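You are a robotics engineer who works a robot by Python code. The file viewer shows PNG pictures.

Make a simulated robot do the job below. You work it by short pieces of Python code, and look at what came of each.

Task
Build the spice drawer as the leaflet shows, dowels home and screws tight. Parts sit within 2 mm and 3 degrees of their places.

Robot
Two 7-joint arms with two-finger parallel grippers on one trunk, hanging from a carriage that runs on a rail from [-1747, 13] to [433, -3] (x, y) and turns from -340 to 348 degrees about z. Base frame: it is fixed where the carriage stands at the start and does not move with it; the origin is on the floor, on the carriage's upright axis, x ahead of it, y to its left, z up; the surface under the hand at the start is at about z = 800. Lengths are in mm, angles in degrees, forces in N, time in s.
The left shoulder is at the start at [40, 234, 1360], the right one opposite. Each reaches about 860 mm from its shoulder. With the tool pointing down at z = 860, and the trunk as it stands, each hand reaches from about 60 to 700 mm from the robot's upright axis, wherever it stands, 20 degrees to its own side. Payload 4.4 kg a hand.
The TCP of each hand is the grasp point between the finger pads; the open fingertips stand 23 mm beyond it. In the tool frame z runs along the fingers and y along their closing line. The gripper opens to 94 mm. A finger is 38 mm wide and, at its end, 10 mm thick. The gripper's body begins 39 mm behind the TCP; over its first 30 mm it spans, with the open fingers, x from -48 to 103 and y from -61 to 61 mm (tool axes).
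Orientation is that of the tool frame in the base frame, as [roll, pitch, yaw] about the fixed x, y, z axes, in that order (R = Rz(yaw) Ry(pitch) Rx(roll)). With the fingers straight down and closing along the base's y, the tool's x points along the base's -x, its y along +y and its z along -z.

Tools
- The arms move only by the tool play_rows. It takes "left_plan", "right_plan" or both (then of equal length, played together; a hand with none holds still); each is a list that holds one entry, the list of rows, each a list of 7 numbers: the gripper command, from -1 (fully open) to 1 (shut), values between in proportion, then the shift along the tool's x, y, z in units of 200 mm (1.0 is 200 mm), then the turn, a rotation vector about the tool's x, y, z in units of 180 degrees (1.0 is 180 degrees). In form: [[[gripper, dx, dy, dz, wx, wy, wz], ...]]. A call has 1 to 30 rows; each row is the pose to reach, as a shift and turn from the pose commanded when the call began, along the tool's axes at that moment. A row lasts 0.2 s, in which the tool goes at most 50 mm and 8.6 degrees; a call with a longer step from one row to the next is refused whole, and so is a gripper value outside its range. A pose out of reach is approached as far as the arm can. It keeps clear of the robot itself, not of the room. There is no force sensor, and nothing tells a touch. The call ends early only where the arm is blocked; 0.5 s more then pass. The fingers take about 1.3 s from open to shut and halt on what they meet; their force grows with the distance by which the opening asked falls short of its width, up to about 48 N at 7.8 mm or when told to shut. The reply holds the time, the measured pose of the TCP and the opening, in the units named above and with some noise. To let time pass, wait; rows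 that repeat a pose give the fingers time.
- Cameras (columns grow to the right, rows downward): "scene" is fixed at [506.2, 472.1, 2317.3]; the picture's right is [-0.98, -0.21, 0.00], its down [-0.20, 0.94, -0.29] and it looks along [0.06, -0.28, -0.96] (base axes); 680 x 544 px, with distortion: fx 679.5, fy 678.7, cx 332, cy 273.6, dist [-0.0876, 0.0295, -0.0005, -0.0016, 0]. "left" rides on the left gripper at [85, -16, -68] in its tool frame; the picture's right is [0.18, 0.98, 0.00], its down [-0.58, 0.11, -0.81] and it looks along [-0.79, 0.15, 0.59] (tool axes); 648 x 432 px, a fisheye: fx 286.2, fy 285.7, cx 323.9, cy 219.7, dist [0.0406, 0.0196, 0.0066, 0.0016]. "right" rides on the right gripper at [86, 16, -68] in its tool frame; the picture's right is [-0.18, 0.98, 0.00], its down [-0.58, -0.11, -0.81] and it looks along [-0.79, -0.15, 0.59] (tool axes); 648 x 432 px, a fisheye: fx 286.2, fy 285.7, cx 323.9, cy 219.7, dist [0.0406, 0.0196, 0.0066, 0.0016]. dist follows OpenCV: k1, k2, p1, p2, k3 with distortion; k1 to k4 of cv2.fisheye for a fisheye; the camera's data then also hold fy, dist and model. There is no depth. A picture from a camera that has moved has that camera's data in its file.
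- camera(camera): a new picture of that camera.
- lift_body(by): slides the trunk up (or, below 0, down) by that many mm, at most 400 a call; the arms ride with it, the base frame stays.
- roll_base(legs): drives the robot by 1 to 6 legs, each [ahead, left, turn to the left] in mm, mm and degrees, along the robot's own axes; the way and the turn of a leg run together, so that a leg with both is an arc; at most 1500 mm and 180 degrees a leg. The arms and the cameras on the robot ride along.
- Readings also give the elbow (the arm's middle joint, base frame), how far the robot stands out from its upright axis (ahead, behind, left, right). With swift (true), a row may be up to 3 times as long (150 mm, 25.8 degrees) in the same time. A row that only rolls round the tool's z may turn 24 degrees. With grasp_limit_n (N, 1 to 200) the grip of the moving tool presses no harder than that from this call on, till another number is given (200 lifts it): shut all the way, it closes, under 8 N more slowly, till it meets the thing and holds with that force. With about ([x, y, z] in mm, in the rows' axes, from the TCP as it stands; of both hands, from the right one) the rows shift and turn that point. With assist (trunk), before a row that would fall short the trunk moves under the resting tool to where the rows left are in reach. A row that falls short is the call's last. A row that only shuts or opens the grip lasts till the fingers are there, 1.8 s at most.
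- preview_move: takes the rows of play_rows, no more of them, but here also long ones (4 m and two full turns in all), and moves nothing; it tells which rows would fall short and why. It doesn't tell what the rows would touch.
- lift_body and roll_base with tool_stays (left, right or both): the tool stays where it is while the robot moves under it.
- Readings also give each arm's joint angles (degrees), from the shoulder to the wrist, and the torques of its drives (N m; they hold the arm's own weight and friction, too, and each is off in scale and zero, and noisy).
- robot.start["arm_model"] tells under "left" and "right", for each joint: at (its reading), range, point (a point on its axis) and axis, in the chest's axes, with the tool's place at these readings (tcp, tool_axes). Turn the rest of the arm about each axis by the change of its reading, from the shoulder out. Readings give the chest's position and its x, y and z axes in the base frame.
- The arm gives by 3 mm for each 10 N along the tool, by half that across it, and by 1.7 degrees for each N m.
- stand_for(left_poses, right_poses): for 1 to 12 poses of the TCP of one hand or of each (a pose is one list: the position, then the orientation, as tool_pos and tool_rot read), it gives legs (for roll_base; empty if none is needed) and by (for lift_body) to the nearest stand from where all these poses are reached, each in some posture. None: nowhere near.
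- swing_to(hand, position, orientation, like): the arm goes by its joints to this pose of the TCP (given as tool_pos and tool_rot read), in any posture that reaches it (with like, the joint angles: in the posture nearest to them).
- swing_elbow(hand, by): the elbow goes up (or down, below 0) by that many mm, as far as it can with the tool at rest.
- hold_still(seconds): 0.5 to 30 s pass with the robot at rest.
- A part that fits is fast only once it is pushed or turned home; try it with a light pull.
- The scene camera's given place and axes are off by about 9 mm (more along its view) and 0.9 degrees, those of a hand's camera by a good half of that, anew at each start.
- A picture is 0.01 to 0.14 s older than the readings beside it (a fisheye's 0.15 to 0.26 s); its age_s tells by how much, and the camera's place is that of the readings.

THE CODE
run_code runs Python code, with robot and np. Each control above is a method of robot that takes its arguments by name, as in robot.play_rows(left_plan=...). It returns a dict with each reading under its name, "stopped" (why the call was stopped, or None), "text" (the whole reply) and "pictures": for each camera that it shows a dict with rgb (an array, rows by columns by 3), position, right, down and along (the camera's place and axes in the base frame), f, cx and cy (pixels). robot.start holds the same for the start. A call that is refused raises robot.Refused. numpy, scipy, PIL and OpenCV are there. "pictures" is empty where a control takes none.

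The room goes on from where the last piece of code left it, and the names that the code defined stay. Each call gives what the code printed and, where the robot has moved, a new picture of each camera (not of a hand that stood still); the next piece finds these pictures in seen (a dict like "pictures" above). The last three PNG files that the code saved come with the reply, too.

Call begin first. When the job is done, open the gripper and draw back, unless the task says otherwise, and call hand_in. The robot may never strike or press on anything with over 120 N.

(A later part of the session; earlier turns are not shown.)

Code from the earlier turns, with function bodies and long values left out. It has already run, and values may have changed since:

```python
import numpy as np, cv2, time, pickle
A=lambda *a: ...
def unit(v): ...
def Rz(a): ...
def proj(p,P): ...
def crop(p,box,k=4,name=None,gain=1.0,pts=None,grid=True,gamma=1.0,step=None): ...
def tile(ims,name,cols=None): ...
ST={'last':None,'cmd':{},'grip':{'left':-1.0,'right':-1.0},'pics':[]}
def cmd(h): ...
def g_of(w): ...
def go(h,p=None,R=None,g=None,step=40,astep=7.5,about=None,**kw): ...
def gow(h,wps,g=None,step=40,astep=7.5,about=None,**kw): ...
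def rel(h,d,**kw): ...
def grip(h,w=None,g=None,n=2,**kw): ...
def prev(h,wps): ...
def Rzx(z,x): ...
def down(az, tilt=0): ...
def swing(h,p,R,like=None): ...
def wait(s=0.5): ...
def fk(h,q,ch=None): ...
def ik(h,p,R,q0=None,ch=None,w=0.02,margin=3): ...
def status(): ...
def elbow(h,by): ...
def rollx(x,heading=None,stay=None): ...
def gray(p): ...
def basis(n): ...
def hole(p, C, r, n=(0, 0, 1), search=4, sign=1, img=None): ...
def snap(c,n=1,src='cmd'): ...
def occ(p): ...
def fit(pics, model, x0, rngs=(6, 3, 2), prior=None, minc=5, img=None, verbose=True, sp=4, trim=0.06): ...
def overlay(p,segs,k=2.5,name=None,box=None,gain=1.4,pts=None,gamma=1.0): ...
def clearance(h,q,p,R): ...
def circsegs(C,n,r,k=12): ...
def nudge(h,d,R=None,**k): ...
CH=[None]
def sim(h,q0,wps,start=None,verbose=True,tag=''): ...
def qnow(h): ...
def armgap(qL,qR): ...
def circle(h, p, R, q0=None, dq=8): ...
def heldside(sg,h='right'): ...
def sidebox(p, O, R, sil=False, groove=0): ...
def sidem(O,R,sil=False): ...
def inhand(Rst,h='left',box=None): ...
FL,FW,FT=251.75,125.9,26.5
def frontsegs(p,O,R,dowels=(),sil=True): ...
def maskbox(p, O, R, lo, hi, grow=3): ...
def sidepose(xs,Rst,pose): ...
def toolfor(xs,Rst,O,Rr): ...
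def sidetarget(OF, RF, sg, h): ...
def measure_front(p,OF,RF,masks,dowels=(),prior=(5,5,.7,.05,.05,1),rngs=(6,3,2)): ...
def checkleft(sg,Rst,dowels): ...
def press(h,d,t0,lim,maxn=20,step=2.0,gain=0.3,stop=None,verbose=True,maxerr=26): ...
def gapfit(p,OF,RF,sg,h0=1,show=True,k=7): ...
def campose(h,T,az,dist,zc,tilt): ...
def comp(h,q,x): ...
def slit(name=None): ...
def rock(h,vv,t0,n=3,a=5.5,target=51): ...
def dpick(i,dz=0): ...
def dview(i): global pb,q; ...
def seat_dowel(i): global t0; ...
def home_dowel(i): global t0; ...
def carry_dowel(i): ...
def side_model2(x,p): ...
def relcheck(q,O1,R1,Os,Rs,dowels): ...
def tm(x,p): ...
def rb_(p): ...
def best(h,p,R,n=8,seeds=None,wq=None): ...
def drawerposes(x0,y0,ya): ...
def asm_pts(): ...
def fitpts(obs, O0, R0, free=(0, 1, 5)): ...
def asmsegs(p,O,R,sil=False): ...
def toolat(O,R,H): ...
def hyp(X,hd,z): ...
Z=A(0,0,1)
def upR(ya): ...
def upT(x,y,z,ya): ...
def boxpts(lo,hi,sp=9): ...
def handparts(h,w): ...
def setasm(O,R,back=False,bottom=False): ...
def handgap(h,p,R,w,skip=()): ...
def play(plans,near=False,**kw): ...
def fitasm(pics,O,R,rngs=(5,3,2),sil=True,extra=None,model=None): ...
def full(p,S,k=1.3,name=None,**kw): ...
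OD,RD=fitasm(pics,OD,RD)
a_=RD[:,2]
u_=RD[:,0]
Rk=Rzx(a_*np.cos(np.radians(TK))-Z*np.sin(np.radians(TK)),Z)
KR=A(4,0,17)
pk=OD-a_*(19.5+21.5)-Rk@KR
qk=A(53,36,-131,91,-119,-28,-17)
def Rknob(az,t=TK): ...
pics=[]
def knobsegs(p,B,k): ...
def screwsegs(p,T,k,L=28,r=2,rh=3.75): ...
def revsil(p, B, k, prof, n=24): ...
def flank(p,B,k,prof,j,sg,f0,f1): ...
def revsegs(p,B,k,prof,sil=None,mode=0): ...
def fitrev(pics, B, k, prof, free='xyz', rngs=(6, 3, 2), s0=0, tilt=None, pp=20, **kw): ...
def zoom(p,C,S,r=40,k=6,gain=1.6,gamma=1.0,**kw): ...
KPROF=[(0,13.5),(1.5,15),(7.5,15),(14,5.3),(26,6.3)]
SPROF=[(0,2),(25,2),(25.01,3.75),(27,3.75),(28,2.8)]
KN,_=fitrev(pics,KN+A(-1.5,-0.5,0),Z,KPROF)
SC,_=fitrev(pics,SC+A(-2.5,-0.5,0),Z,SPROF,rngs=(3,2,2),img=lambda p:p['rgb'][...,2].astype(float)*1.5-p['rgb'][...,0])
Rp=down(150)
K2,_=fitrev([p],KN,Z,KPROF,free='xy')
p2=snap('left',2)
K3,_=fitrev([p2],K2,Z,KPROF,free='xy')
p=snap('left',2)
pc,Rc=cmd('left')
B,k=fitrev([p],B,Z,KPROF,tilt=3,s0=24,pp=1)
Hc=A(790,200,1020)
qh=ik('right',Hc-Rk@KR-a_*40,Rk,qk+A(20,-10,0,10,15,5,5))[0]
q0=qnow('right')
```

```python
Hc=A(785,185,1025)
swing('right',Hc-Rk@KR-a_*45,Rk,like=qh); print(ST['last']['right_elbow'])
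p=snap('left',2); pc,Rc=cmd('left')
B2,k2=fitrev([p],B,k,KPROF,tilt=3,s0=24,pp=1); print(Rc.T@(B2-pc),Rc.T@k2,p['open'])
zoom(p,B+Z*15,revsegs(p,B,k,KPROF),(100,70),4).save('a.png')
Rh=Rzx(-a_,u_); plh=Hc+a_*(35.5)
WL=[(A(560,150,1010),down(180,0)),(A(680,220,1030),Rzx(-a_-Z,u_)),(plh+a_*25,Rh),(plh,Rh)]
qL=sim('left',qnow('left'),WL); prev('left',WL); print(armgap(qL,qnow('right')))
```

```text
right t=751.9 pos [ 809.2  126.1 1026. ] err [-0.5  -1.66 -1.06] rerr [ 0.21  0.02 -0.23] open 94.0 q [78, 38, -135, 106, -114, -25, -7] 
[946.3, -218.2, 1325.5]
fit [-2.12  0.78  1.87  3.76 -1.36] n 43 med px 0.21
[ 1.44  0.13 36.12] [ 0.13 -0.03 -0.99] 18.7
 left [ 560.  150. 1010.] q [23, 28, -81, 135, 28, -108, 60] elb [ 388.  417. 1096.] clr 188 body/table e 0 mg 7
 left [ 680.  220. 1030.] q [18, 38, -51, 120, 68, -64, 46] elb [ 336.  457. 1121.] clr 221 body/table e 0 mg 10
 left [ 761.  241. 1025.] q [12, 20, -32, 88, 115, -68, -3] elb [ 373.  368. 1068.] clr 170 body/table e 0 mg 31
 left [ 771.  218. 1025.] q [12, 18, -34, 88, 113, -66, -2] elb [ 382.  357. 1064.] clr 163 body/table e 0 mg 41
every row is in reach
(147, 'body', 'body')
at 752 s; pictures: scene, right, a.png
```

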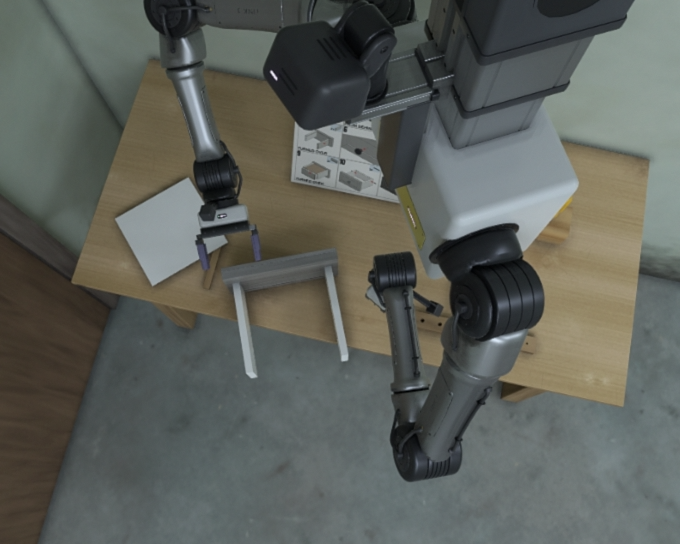

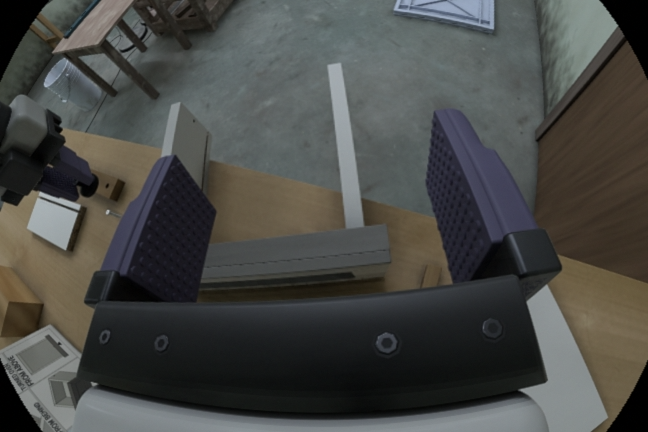

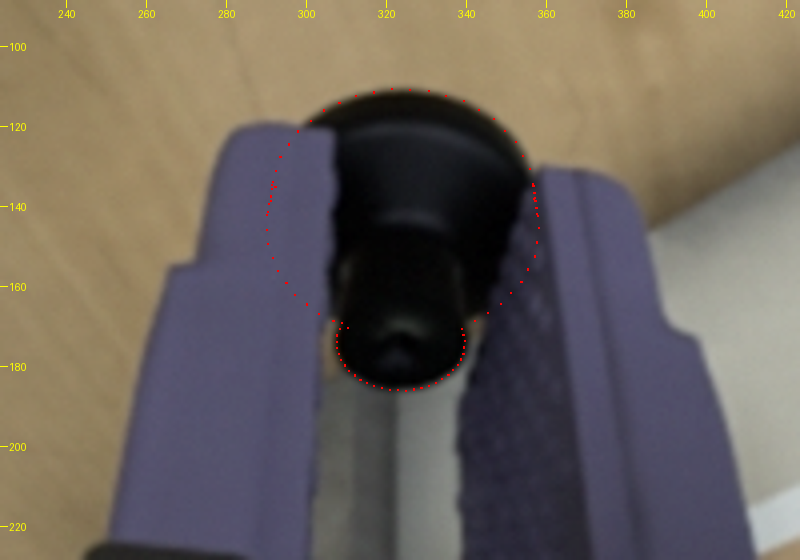

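```python
WL=[(A(570,130,1000),down(180,10)),(A(690,190,1030),Rzx(-a_-Z,u_)),(plh,Rh)]
gow('left',WL,step=30,astep=6); wait(0.5)
go('right',Hc-Rk@KR-a_*25,Rk,g=g_of(50),step=10); wait(0.5)
pL=snap('left',2); pR=snap('right',2)
pc,Rc=cmd('left'); B=pc+Rc@A(0.4,0,40); k=-Rc[:,2]
tile([zoom(q,B+k*10,revsegs(q,B,k,KPROF),(100,75),4) for q in (pL,pR)],'a.png',2); status()
```

```text
left t=757.0 pos [ 771.8  215.4 1025.4] err [ 0.86 -2.2   0.4 ] rerr [ 0.12 -0.28 -0.24] open 18.7 q [15, 21, -39, 88, 117, -63, -4] 
right t=758.3 pos [ 802.1  147.5 1027.1] err [0.32 1.38 0.04] rerr [0.08 0.07 0.25] open 49.6 q [75, 37, -130, 106, -116, -21, -6] 
left t=758.8 pos [ 771.4  217.  1024.4] err [ 0.46 -0.6  -0.6 ] rerr [-0.29 -0.34 -0.34] open 18.7 q [14, 21, -38, 88, 118, -63, -4] 
   elbow [383.4, 375.5, 1071.8] tq [11.3, 1.13, 5.89, 8.11, 0.67, -0.23, 0.3]
right t=758.8 pos [ 802.5  147.3 1027.1] err [0.72 1.18 0.04] rerr [0.18 0.08 0.36] open 49.6 q [75, 37, -130, 106, -116, -21, -6] 
   elbow [944.8, -217.6, 1310.0] tq [14.75, -1.18, 5.48, 2.09, 0.21, -1.14, -0.24]
robot [428.4, -4.8, 30.5] chest [429.3, -3.6, 1409.2]
at 759 s; pictures: scene, right, left, a.png
```

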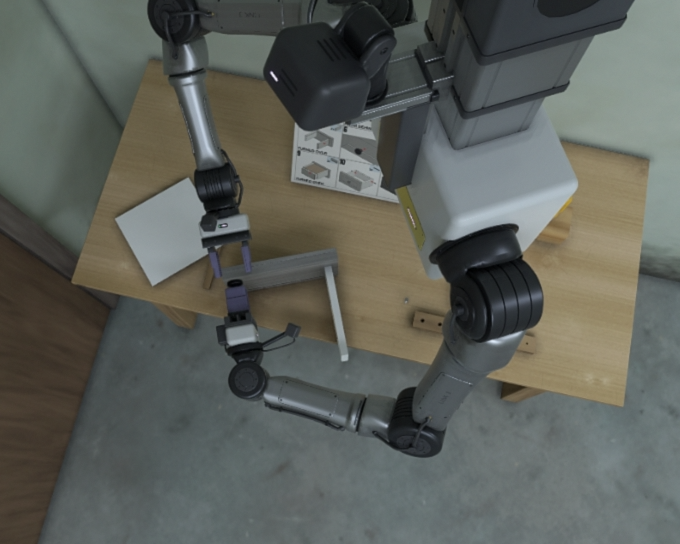

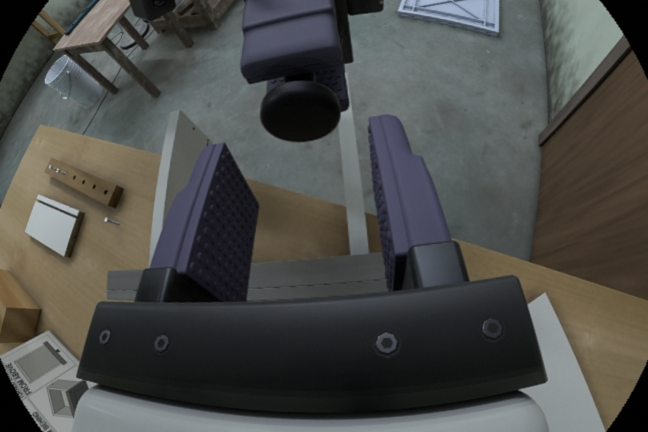

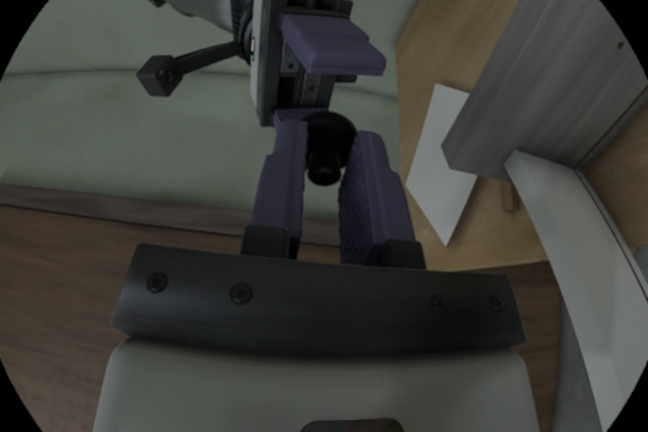

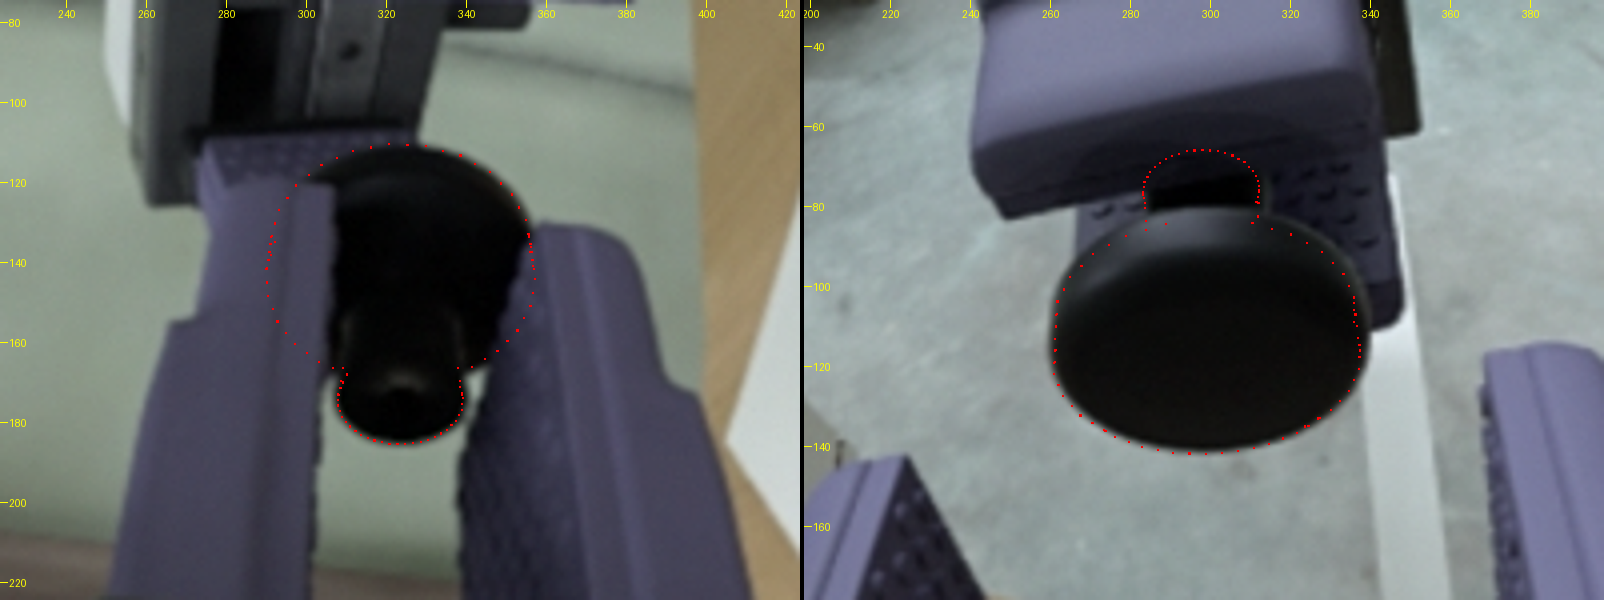

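```python
KPROF=[(0,13.8),(1.5,15.3),(8.3,15.3),(14,5.3),(26,6.3)]
KH=KPROF[:3]
B2,_=fitrev([pR],B,k,KH,pp=1.5,rngs=(5,3,2)); print(B2-B)
im0=zoom(pR,B2+k*10,revsegs(pR,B2,k,KPROF),(100,75),4)
go('right',B2+k*4.9-Rk@KR,Rk,step=6); wait(0.5)
pR=snap('right',2); pL=snap('left',2)
B3,_=fitrev([pR],B2,k,KH,pp=1.5,rngs=(4,3,2)); pc,Rc=cmd('right'); print(Rc.T@(B3+k*4.9-pc))
tile([im0,zoom(pR,B3+k*10,revsegs(pR,B3,k,KPROF),(100,75),4),zoom(pL,B+k*10,None,(100,75),4,gain=2.2)],'a.png',2)
```

```text
fit [ 0.67 -0.15  1.12 -0.   -0.  ] n 58 med px 0.25
[ 0.67 -0.15  1.12]
right t=760.3 pos [ 793.4  168.  1027. ] err [ 1.39 -1.14 -1.17] rerr [0.2  0.05 0.27] open 49.6 q [73, 35, -126, 105, -113, -18, -8] 
fit [-0.1   0.49  0.02 -0.   -0.  ] n 54 med px 0.28
[ 4.18  0.1  17.46]
at 761 s; pictures: scene, right, a.png
```

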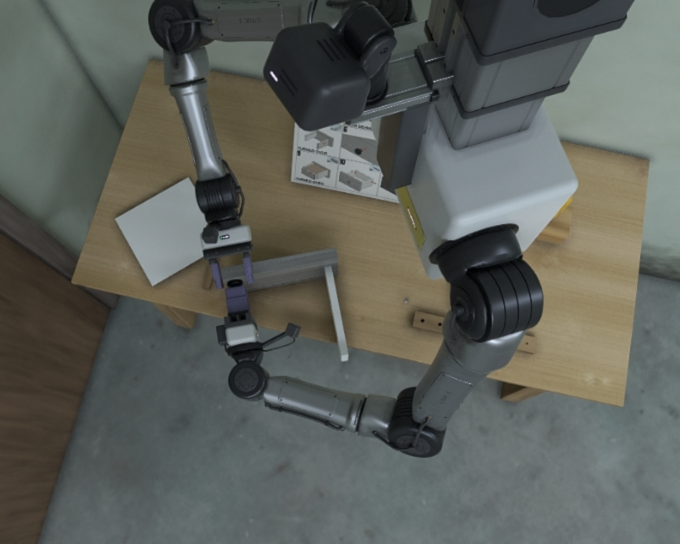

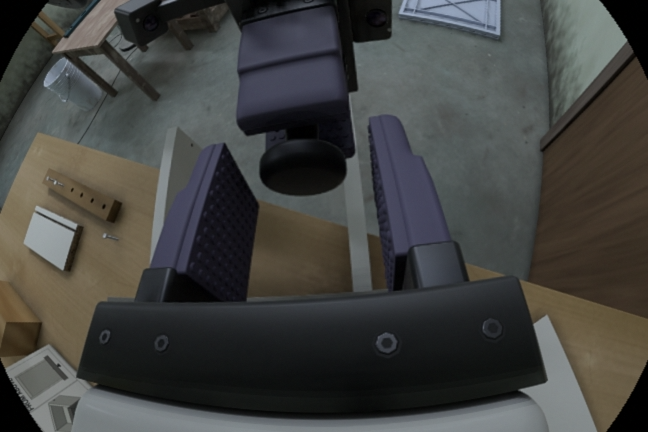

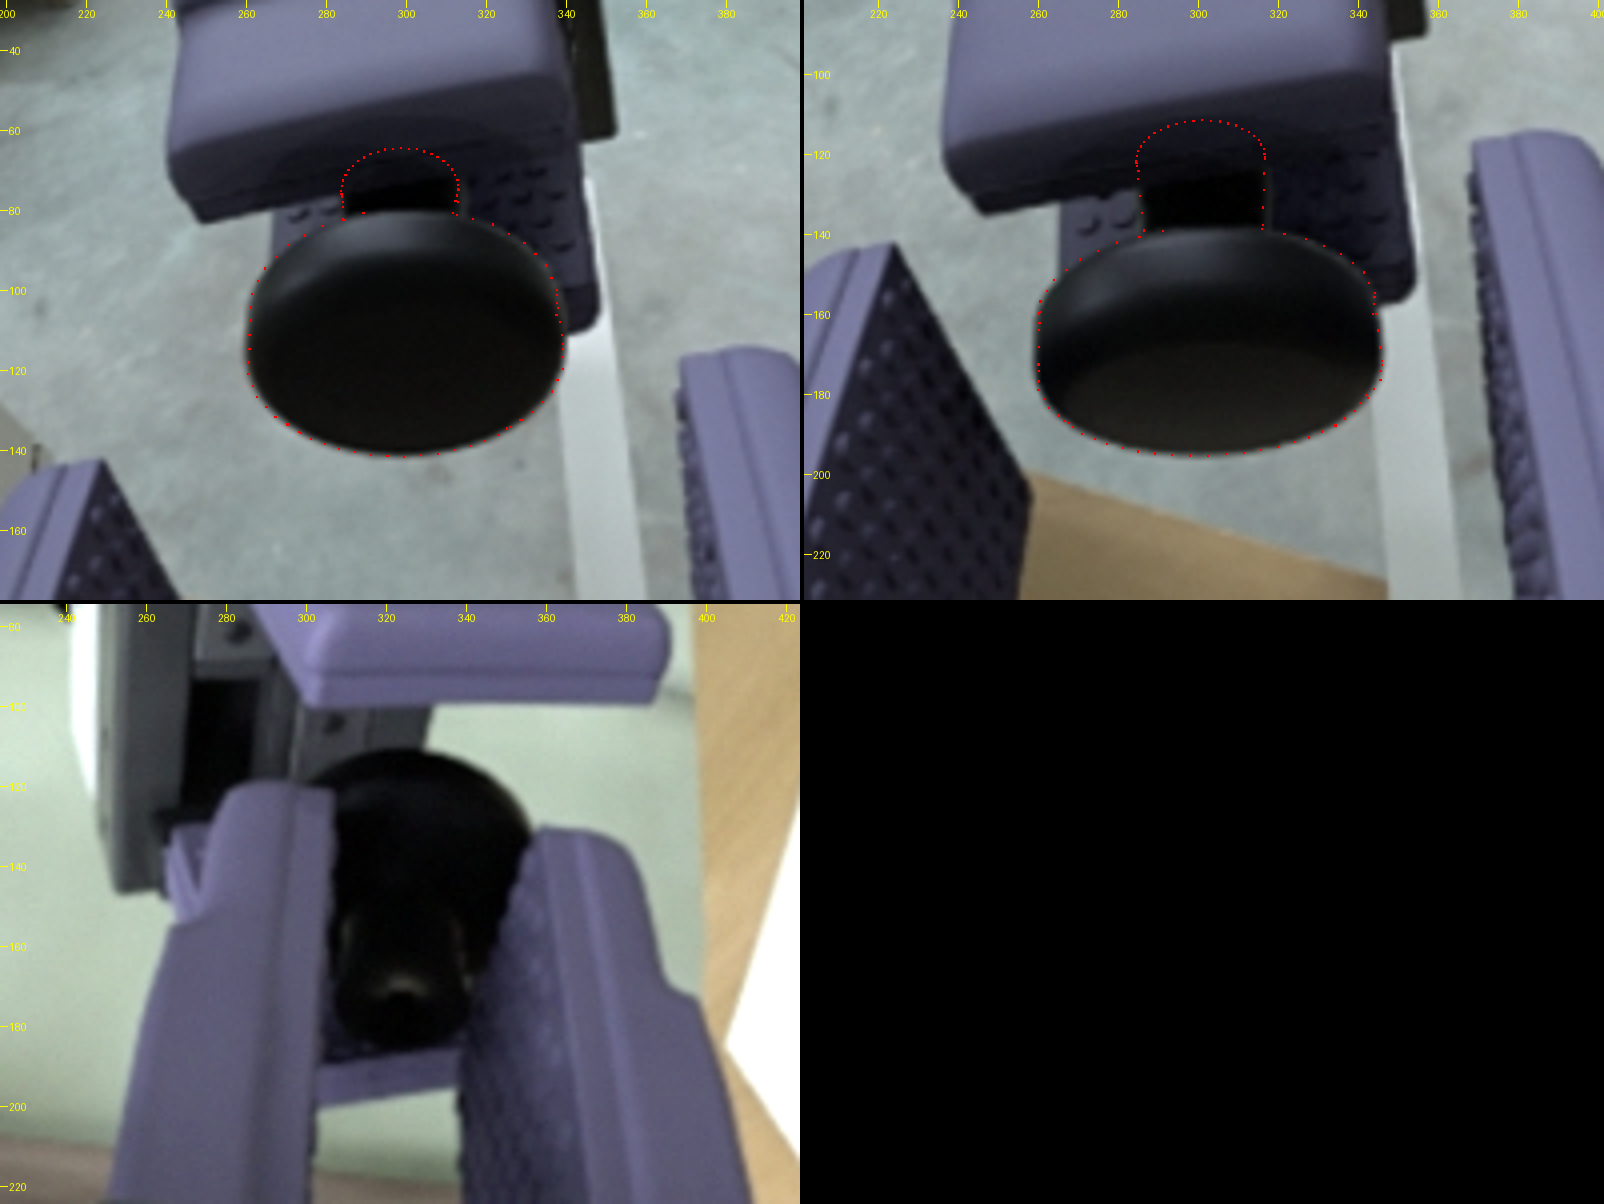

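```python
nudge('right',a_*0.6,quiet=True)
grip('right',g=1,grasp_limit_n=200); wait(0.5)
pR0=snap('right',2)
grip('left',40,grasp_limit_n=200)
rel('left',a_*45,step=12); wait(0.5)
pR=snap('right',3); pL=snap('left',3)
B4,k4=fitrev([pR],B3,k,KPROF,pp=1.5,tilt=3,s0=5,rngs=(4,3,2)); pc,Rc=cmd('right'); print(Rc.T@(B4+k4*4.9-pc),k4,k)
tile([zoom(pR,B4+k*10,revsegs(pR,B4,k4,KPROF),(100,75),4),zoom(pL,B4+k*10,revsegs(pL,B4,k4,KPROF),(66,50),6,gain=2.2)],'a.png',2)
```

```text
right t=762.4 pos [ 793.   167.9 1027.3] err [ 1.23 -1.79 -0.87] rerr [0.18 0.08 0.36] open 30.5 q [72, 35, -126, 105, -113, -18, -8] 
left t=763.9 pos [ 771.3  217.  1024.4] err [ 0.36 -0.6  -0.6 ] rerr [-0.29 -0.34 -0.34] open 40.4 q [14, 21, -38, 88, 118, -63, -4] 
left t=765.2 pos [ 752.6  259.5 1025.1] err [-0.51  0.59  0.1 ] rerr [-0.29 -0.34 -0.24] open 40.4 q [14, 25, -37, 87, 122, -66, -6] 
fit [-0.83  0.97 -0.94  0.36 -0.53] n 69 med px 0.24
[ 3.51 -0.28 18.36] [-0.39  0.92 -0.01] [-0.4   0.92 -0.  ]
at 766 s; pictures: scene, right, left, a.png
```

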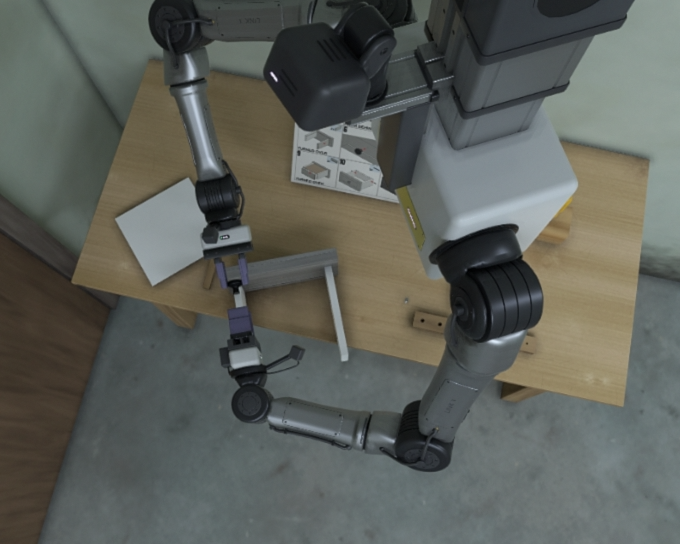

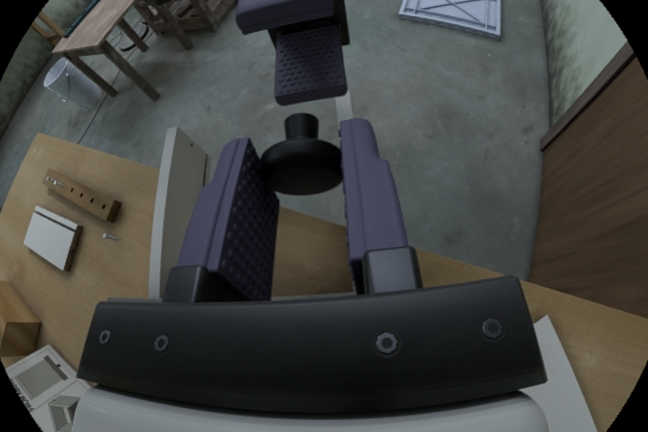

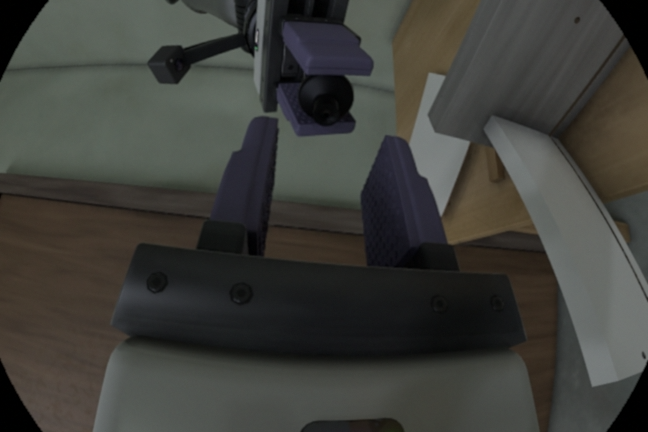

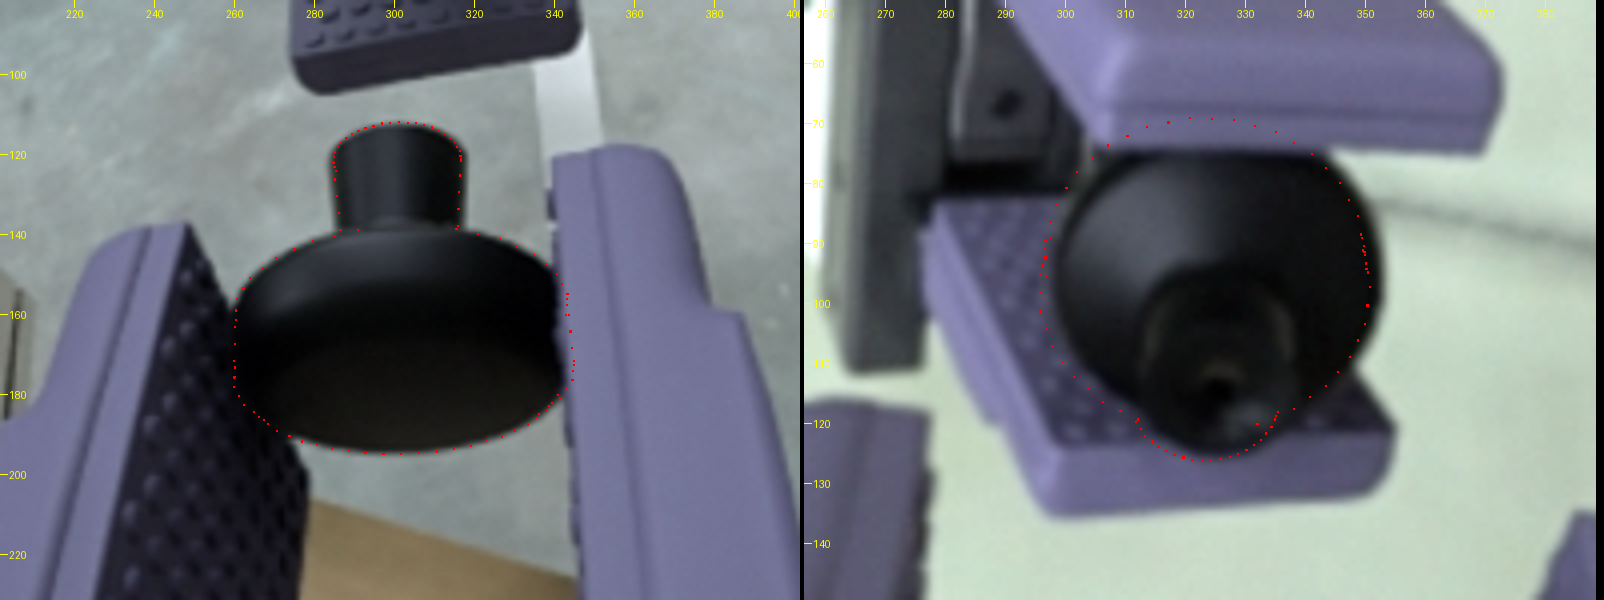

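```python
pc,Rc=cmd('right'); KIN=(Rc.T@(B4-Z*0.5-pc),Rc.T@k4)
for X,hd,z in [(430,30.5,1409),(430,36,1409),(430,40,1409),(430,40,1370),(430,45,1380)]:
    hyp(X,hd,z); print('---',hd,z)
    for nm,P_,R_ in [('drive',OD+a_*170,Rzx(-a_,u_)),('drive2',OD+a_*215,Rzx(-a_,u_))]:
        C=circle('left',P_,R_,A(20,25,-60,50,125,-85,-30)); o=max(C,key=lambda o:o[3]) if C else None
        print(nm,o and (o[0].round().astype(int).tolist(),o[1].round(),'%.0f %s %s'%o[2],round(o[3])))
    for nm,P_ in [('knob',pk),('up',pk-a_*20+Z*100)]:
        C=circle('right',P_,Rk,qk); o=min(C,key=lambda o:abs(o[0][2]+120)); print(nm,o[0].round().astype(int).tolist(),o[1].round(),'%.0f %s %s'%o[2])
CH[0]=None
```

```text
--- 30.5 1409
drive ([7, 24, -39, 63, 128, -77, -35], array([ 335.,  370., 1066.]), '74 body table', 36)
drive2 ([8, 27, -38, 60, 130, -81, -36], array([ 331.,  388., 1074.]), '114 body table', 34)
knob [45, 39, -120, 89, -137, -29, -4] [ 873. -264. 1181.] 48 hand table
up [55, 51, -121, 109, -135, -20, -6] [ 896. -319. 1246.] 19 elbow wall
--- 36 1409
drive ([12, 21, -43, 59, 125, -79, -34], array([ 337.,  356., 1063.]), '74 body table', 36)
drive2 ([13, 23, -42, 56, 127, -84, -35], array([ 333.,  373., 1071.]), '114 body table', 31)
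knob [45, 42, -123, 91, -126, -32, -15] [ 897. -242. 1188.] 48 hand table
up [53, 55, -123, 111, -124, -23, -18] [ 918. -300. 1254.] 38 elbow wall
--- 40 1409
drive ([15, 18, -45, 55, 123, -81, -34], array([ 339.,  345., 1063.]), '74 body table', 34)
drive2 ([19, 22, -52, 52, 132, -83, -38], array([ 338.,  378., 1079.]), '114 body table', 32)
knob [42, 45, -121, 92, -123, -33, -19] [ 907. -234. 1189.] 48 hand table
up [50, 59, -121, 113, -120, -24, -23] [ 928. -292. 1256.] 46 elbow wall
--- 40 1370
drive ([13, 22, -45, 68, 124, -77, -26], array([ 312.,  358., 1028.]), '74 body table', 38)
drive2 ([14, 25, -43, 65, 126, -82, -28], array([ 306.,  375., 1037.]), '114 body table', 33)
knob [45, 50, -120, 101, -121, -29, -22] [ 918. -253. 1172.] 48 hand table
up [52, 63, -119, 120, -118, -19, -25] [ 929. -311. 1238.] 27 elbow wall
--- 45 1380
drive ([20, 19, -55, 60, 129, -78, -30], array([ 323.,  358., 1045.]), '74 body table', 35)
drive2 ([21, 22, -54, 57, 130, -82, -32], array([ 318.,  375., 1054.]), '114 body table', 33)
knob [40, 52, -119, 101, -117, -32, -26] [ 930. -233. 1179.] 48 hand table
up [48, 66, -119, 120, -114, -24, -31] [ 945. -289. 1249.] 49 elbow wall
at 766 s; pictures: none, as the robot has not moved
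```

```python
gow('left',[(A(700,300,1040),None),(A(640,260,1040),down(150,20))],quiet=True)
rollx(430,40); 
elbow('right',20)
status()
WR=[(pk-a_*20+Z*125+A(0,40,0),Rk),(pk-a_*22+Z*95,Rk),(pk-a_*22,Rk)]
sim('right',qnow('right'),WR); prev('right',WR);
```

```text
robot [428.6, -5.2, 39.4] chest [429.1, -4.5, 1408.3] None
right t=771.0 pos [ 757.   228.1 1027.1] err [-0.5 -0.1 -0.3] rerr [ 0.02 -0.03 -0.09] open 30.5 q [77, 32, -133, 105, -105, -23, -13] 
  elbow [965.2, -91.1, 1313.9] None
left t=771.0 pos [ 593.4  291.9 1039.1] err [-0.4  0.1 -0.1] rerr [0.12 0.06 0.03] open 40.4 q [22, 43, -59, 134, 38, -83, 11] 
   elbow [253.7, 460.3, 1144.1] tq [8.18, 5.28, 6.64, 6.62, -0.27, 0.09, 0.23]
right t=771.0 pos [ 757.   228.1 1027.1] err [-0.5 -0.1 -0.3] rerr [ 0.02 -0.03 -0.09] open 30.5 q [77, 32, -133, 105, -105, -23, -13] 
   elbow [965.2, -91.1, 1313.9] tq [14.78, -1.78, 5.34, 2.4, 0.3, -0.97, -0.31]
robot [428.6, -5.3, 39.4] chest [428.8, -4.5, 1408.7]
 right [749.  80. 989.] q [65, 50, -135, 116, -100, -29, -34] elb [ 955. -231. 1282.] clr 107 elbow/wall e 0 mg 12
 right [750.  38. 959.] q [63, 51, -140, 112, -108, -35, -30] elb [ 950. -242. 1275.] clr 87 wrist/leaflet e 0 mg 7
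 right [750.  38. 864.] q [53, 41, -140, 92, -111, -44, -24] elb [ 925. -197. 1210.] clr 44 wrist/leaflet e 0 mg 7
every row is in reach
at 771 s; pictures: scene, right, left
```

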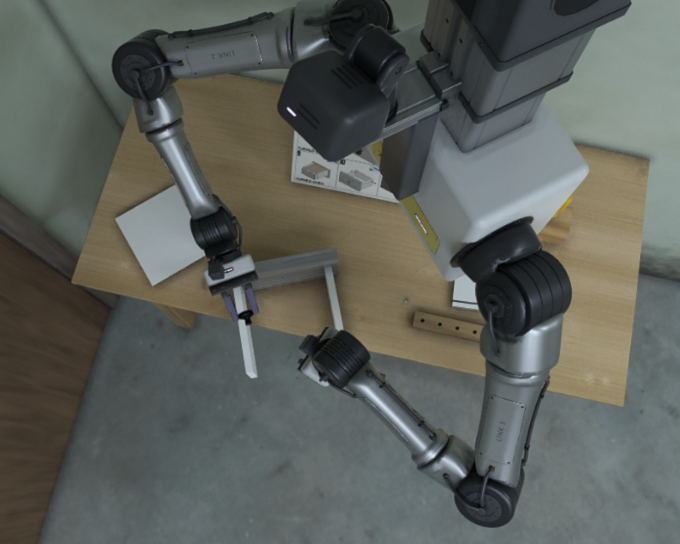

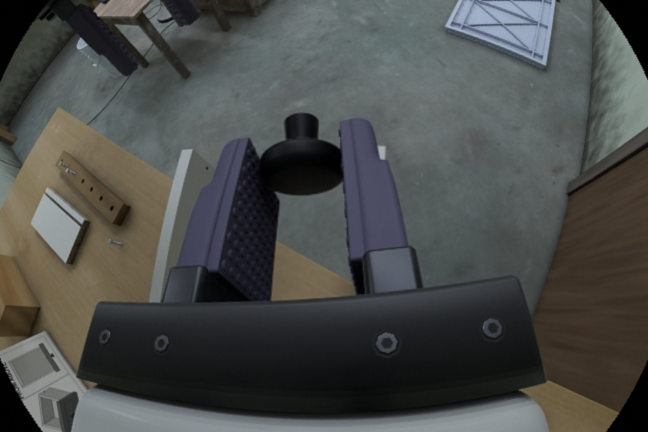

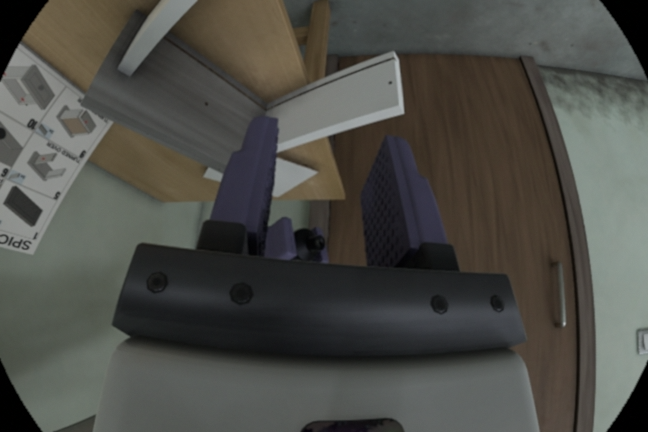

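```python
go('right',*WR[0],step=25); print(ST['last']['right_elbow'])
go('right',*WR[1],step=20); print(ST['last']['right_elbow'])
go('right',WR[2][0]+Z*30,Rk,step=20); wait(0.5); pR1=snap('right',2)
go('right',*WR[2],step=15); print(ST['last']['right_elbow']); wait(0.5)
pR=snap('right',3)
pc,Rc=cmd('right'); B,k=pc+Rc@KIN[0],Rc@KIN[1]
HF=OD-a_*19.5
tile([full(q,asmsegs(q,OD,RD)+circsegs(HF,a_,2.3),1.3,gain=1.8) for q in (pR1,pR)],'a.png')
```

```text
right t=772.8 pos [749.3  80.  988.9] err [-0.2  -0.33 -0.06] rerr [ 0.38 -0.13 -0.19] open 30.5 q [58, 55, -125, 116, -106, -23, -32] 
[943.5, -255.5, 1264.6]
right t=773.8 pos [750.4  38.2 959.2] err [ 0.11 -0.29  0.24] rerr [ 0.29 -0.17 -0.09] open 30.5 q [54, 57, -127, 112, -117, -28, -26] 
[932.6, -276.2, 1261.3]
right t=775.1 pos [751.   39.1 892.3] err [ 0.71  0.61 -1.66] rerr [ 0.29 -0.17 -0.19] open 30.5 q [48, 49, -128, 99, -120, -35, -22] 
right t=776.5 pos [751.3  37.2 861.8] err [ 1.01 -1.29 -2.16] rerr [ 0.28 -0.14 -0.2 ] open 30.5 q [44, 46, -125, 92, -123, -37, -18] 
[913.6, -240.0, 1195.2]
at 777 s; pictures: scene, right, a.png
```

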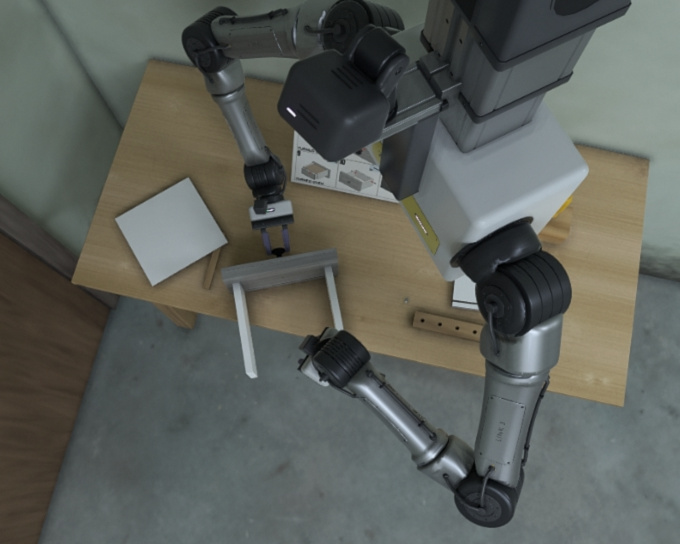

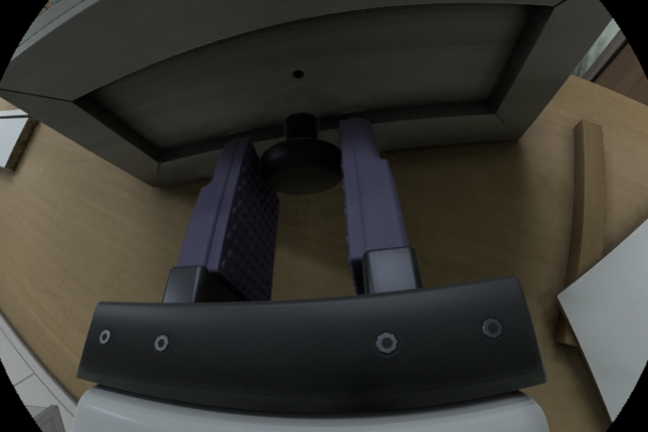

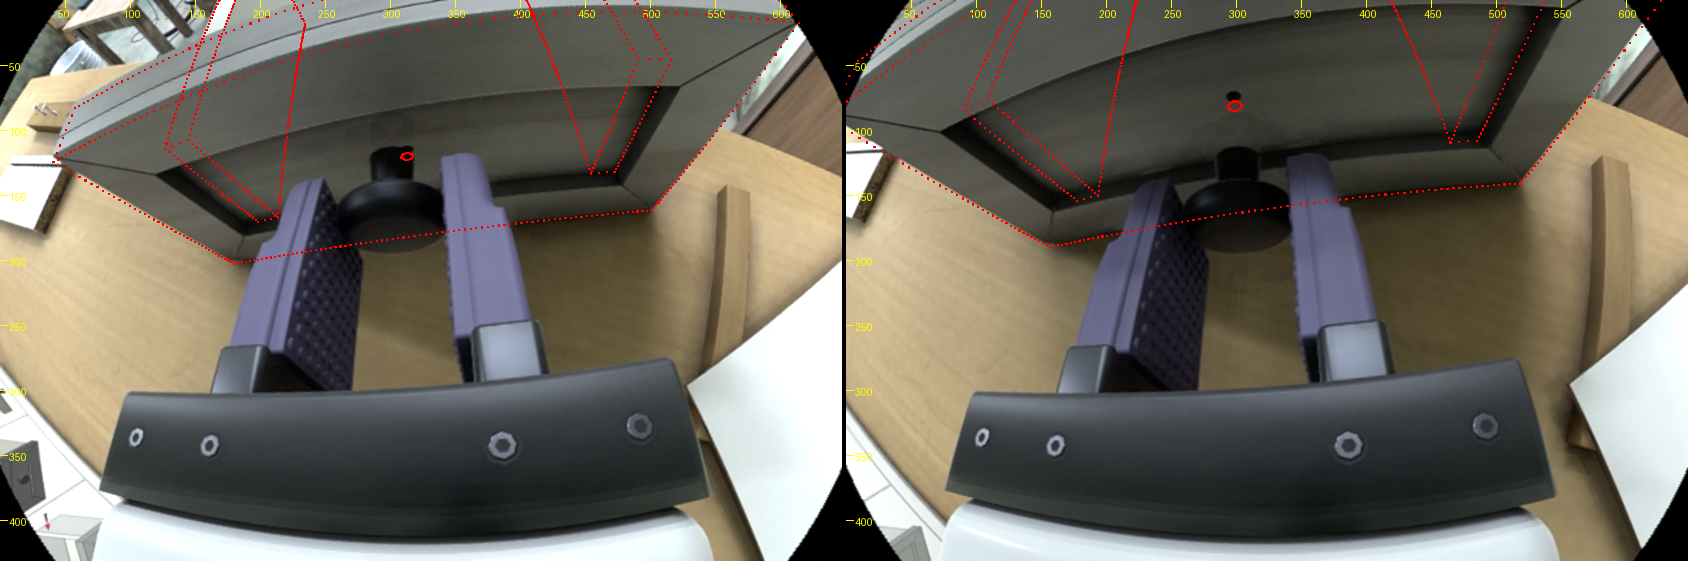

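```python
def facesegs(p,O,R,fw=25.,dep=8.5):
    L=lambda u,v,w:O+R@A(u,v,w); a,b=FL/2,FW/2; S=[]
    S+=[(L(-a,-b,-FT),L(a,-b,-FT),0),(L(-a,-b,-FT),L(-a,b,-FT),0),(L(a,-b,-FT),L(a,b,-FT),0)]
    S+=[(L(-a+fw,b-fw,-FT),L(a-fw,b-fw,-FT),0),(L(-a+fw,-b+fw,-FT),L(a-fw,-b+fw,-FT),0),(L(-a+fw,-b+fw,-FT),L(-a+fw,b-fw,-FT),0),(L(a-fw,-b+fw,-FT),L(a-fw,b-fw,-FT),0)]
    for s in (-1,1):
        for t in (-1,1): S.append((L(s*a,t*b,-FT),L(s*(a-fw),t*(b-fw),-FT),'d'))
    return S
def knobmask(p):
    q=dict(p); m=occ(p).astype(np.uint8); cv2.fillPoly(m,[np.array([[170,270],[222,135],[278,135],[278,106],[380,110],[410,250]],np.int32)],1); q['occ']=m>0; return q
lg=lambda p:np.log(gray(p)+5)*60
for q in (pR1,pR):
    x=fit([knobmask(q)],lambda x,p:facesegs(p,OD+x[:3],Rz(x[3])@RD,x[4]),[0,0,0,0,25],rngs=(6,4,2),img=lg)
O_=OD+x[:3]; R_=Rz(x[3])@RD; FWID=x[4]
for d in (16,17,18,19):
    h_=hole(pR,O_-R_[:,2]*d,2.3,R_[:,2],img=lg(pR)); print(d,R_.T@(h_[0]-O_),h_[1:])
full(pR,facesegs(pR,O_,R_,FWID),2.2,'a.png',gain=2.2)
```

```text
fit [ 0.1   0.74  0.98 -0.17 29.47] n 247 med px 0.17
fit [-0.38  0.69  1.82 -0.16 29.56] n 248 med px 0.16
16 [  0.21  -1.5  -16.  ] (np.float64(2.3296572320669497), 0.0350769267504328, 99.85732731110969)
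17 [ -0.01  -0.53 -17.  ] (np.float64(2.3052763667736915), 0.03505976335044284, 99.92665988633178)
18 [ -0.22   0.44 -18.  ] (np.float64(2.280899265079464), 0.03511054792063824, 99.99345053832715)
19 [ -0.44   1.41 -19.  ] (np.float64(2.256565490065861), 0.03520145234402073, 100.00735568823987)
at 777 s; pictures: a.png
```

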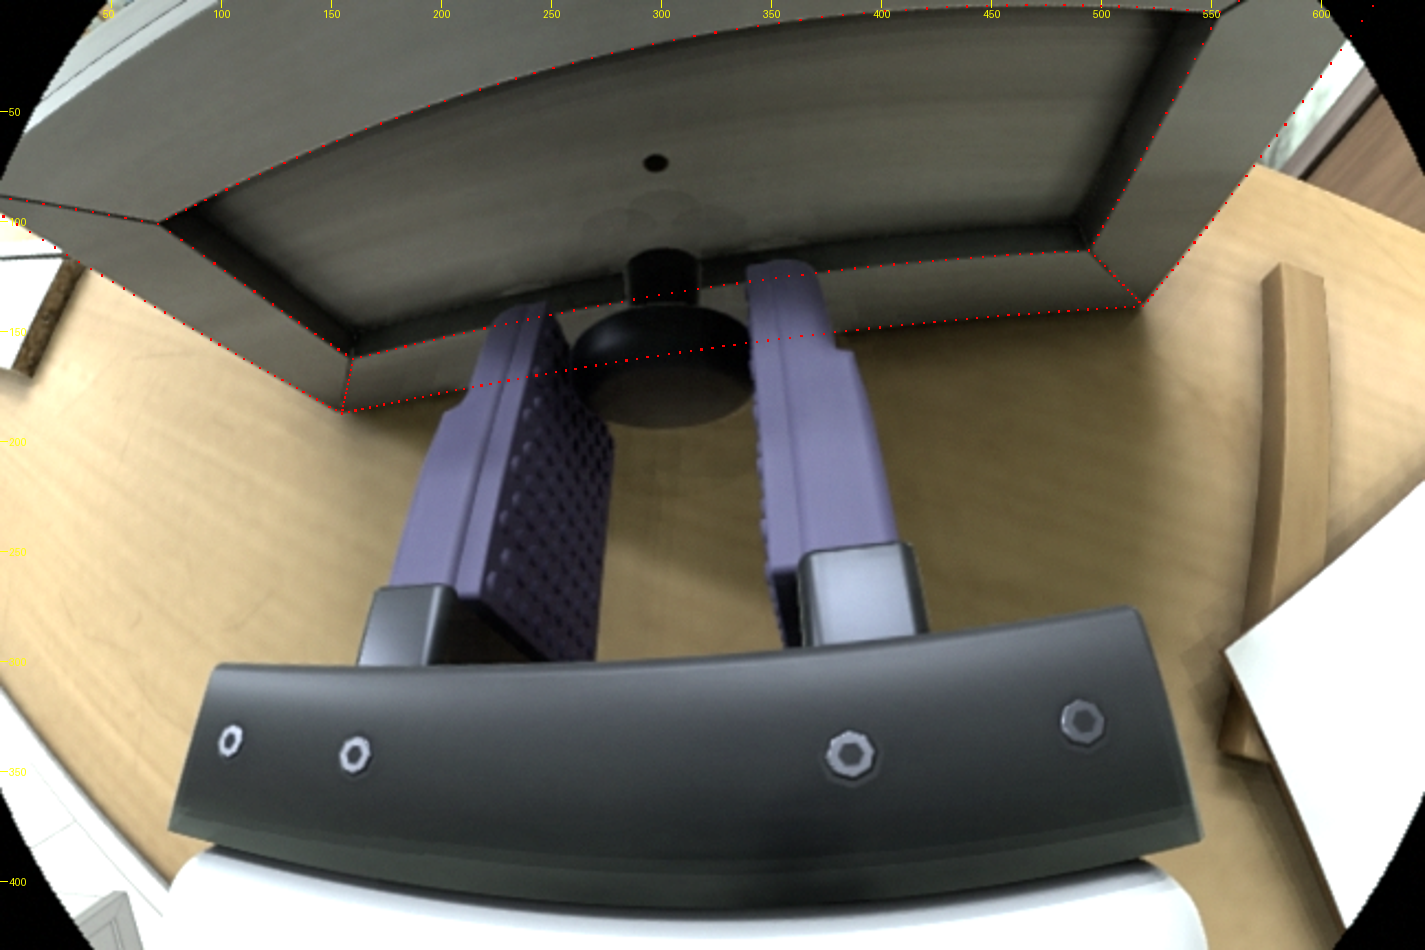

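```python
FD=17.6
def facefit(p,O,R,rngs=(4,2)):
    x=fit([knobmask(p)],lambda x,p:facesegs(p,O+x[:3],Rz(x[3])@R,29.55),[0,0,0,0],rngs=rngs,img=lg,verbose=False)
    return O+x[:3],Rz(x[3])@R
def stemend():
    pc,Rc=cmd('right'); return pc+Rc@(KIN[0]+26*KIN[1])
def kstate(n=2):
    global O_,R_,pR
    wait(0.5); pR=snap('right',n); O_,R_=facefit(pR,O_,R_); e=R_.T@(stemend()-O_)+A(0,-0.1,FD)
    print('stem rel hole',e,'drawer',O_,'yaw %.2f'%np.degrees(np.arctan2(R_[1,2],R_[0,2]))); return e
e=R_.T@(stemend()-O_)+A(0,-0.1,FD); print(e)
go('right',cmd('right')[0]+R_@(A(0,0,-5)-e),Rk,step=5,near=True); e=kstate()
nudge('right',R_@(A(0,0,-2)-e),near=True,quiet=True); e=kstate()
for i in range(3):
    nudge('right',R_@A(0,0,1.2),near=True,quiet=True,contact=True); e=kstate()
pc,Rc=cmd('right'); B,k=pc+Rc@KIN[0],Rc@KIN[1]
zoom(pR,stemend(),revsegs(pR,B,k,KPROF)+circsegs(O_-R_[:,2]*FD,R_[:,2],6.3),(70,50),8,gain=3).save('a.png')
```

```text
[ -0.11  -3.48 -23.97]
right t=778.1 pos [743.4  55.3 866.9] err [ 0.68 -0.59 -0.53] rerr [ 0.28 -0.14 -0.2 ] open 30.5 q [44, 45, -124, 93, -122, -35, -20] 
stem rel hole [-0.03 -0.06 -5.12] drawer [718.01 113.05 863.77] yaw 113.16
stem rel hole [ 0.28  0.71 -1.52] drawer [718.46 112.72 863.07] yaw 113.15
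stem rel hole [ 0.07  0.58 -0.42] drawer [718.22 112.73 863.19] yaw 113.15
stem rel hole [-0.06  0.5   0.21] drawer [717.89 113.2  863.28] yaw 113.15
stem rel hole [0.44 0.47 0.26] drawer [717.94 114.47 863.31] yaw 112.96
at 783 s; pictures: scene, right, a.png
```

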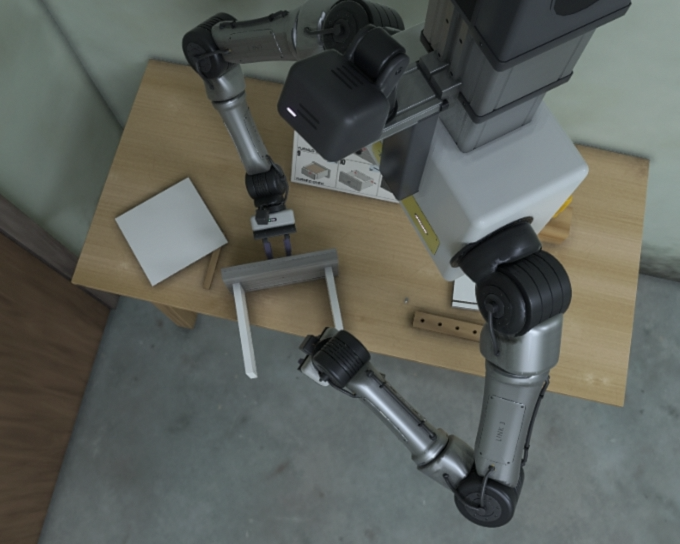

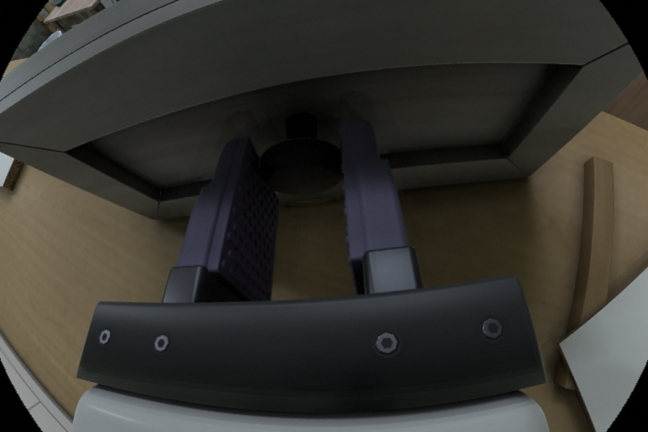

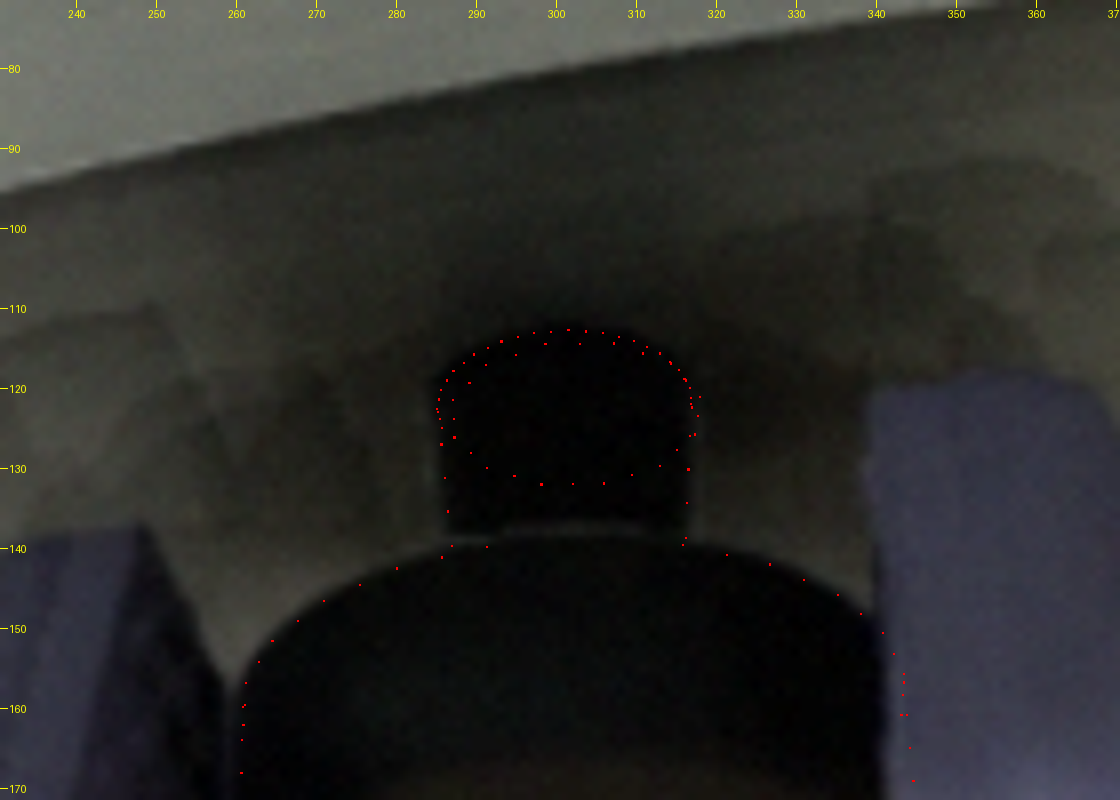

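```python
tgt=A(-0.15,-0.35,0.25)
nudge('right',R_@A(0,0,-1.5),near=True,quiet=True,contact=True); e=kstate()
nudge('right',R_@((tgt-e)*A(1,1,0)),near=True,quiet=True,contact=True); e=kstate()
nudge('right',R_@((tgt-e)*A(0.7,0.7,1)),near=True,quiet=True,contact=True); e=kstate()
```

```text
stem rel hole [0.32 1.45 0.25] drawer [718.41 113.05 862.32] yaw 112.98
stem rel hole [-0.67 -0.71  0.16] drawer [717.88 112.94 862.68] yaw 112.99
stem rel hole [-0.66 -0.69  0.04] drawer [717.48 112.99 862.91] yaw 113.00
at 786 s; pictures: scene
```

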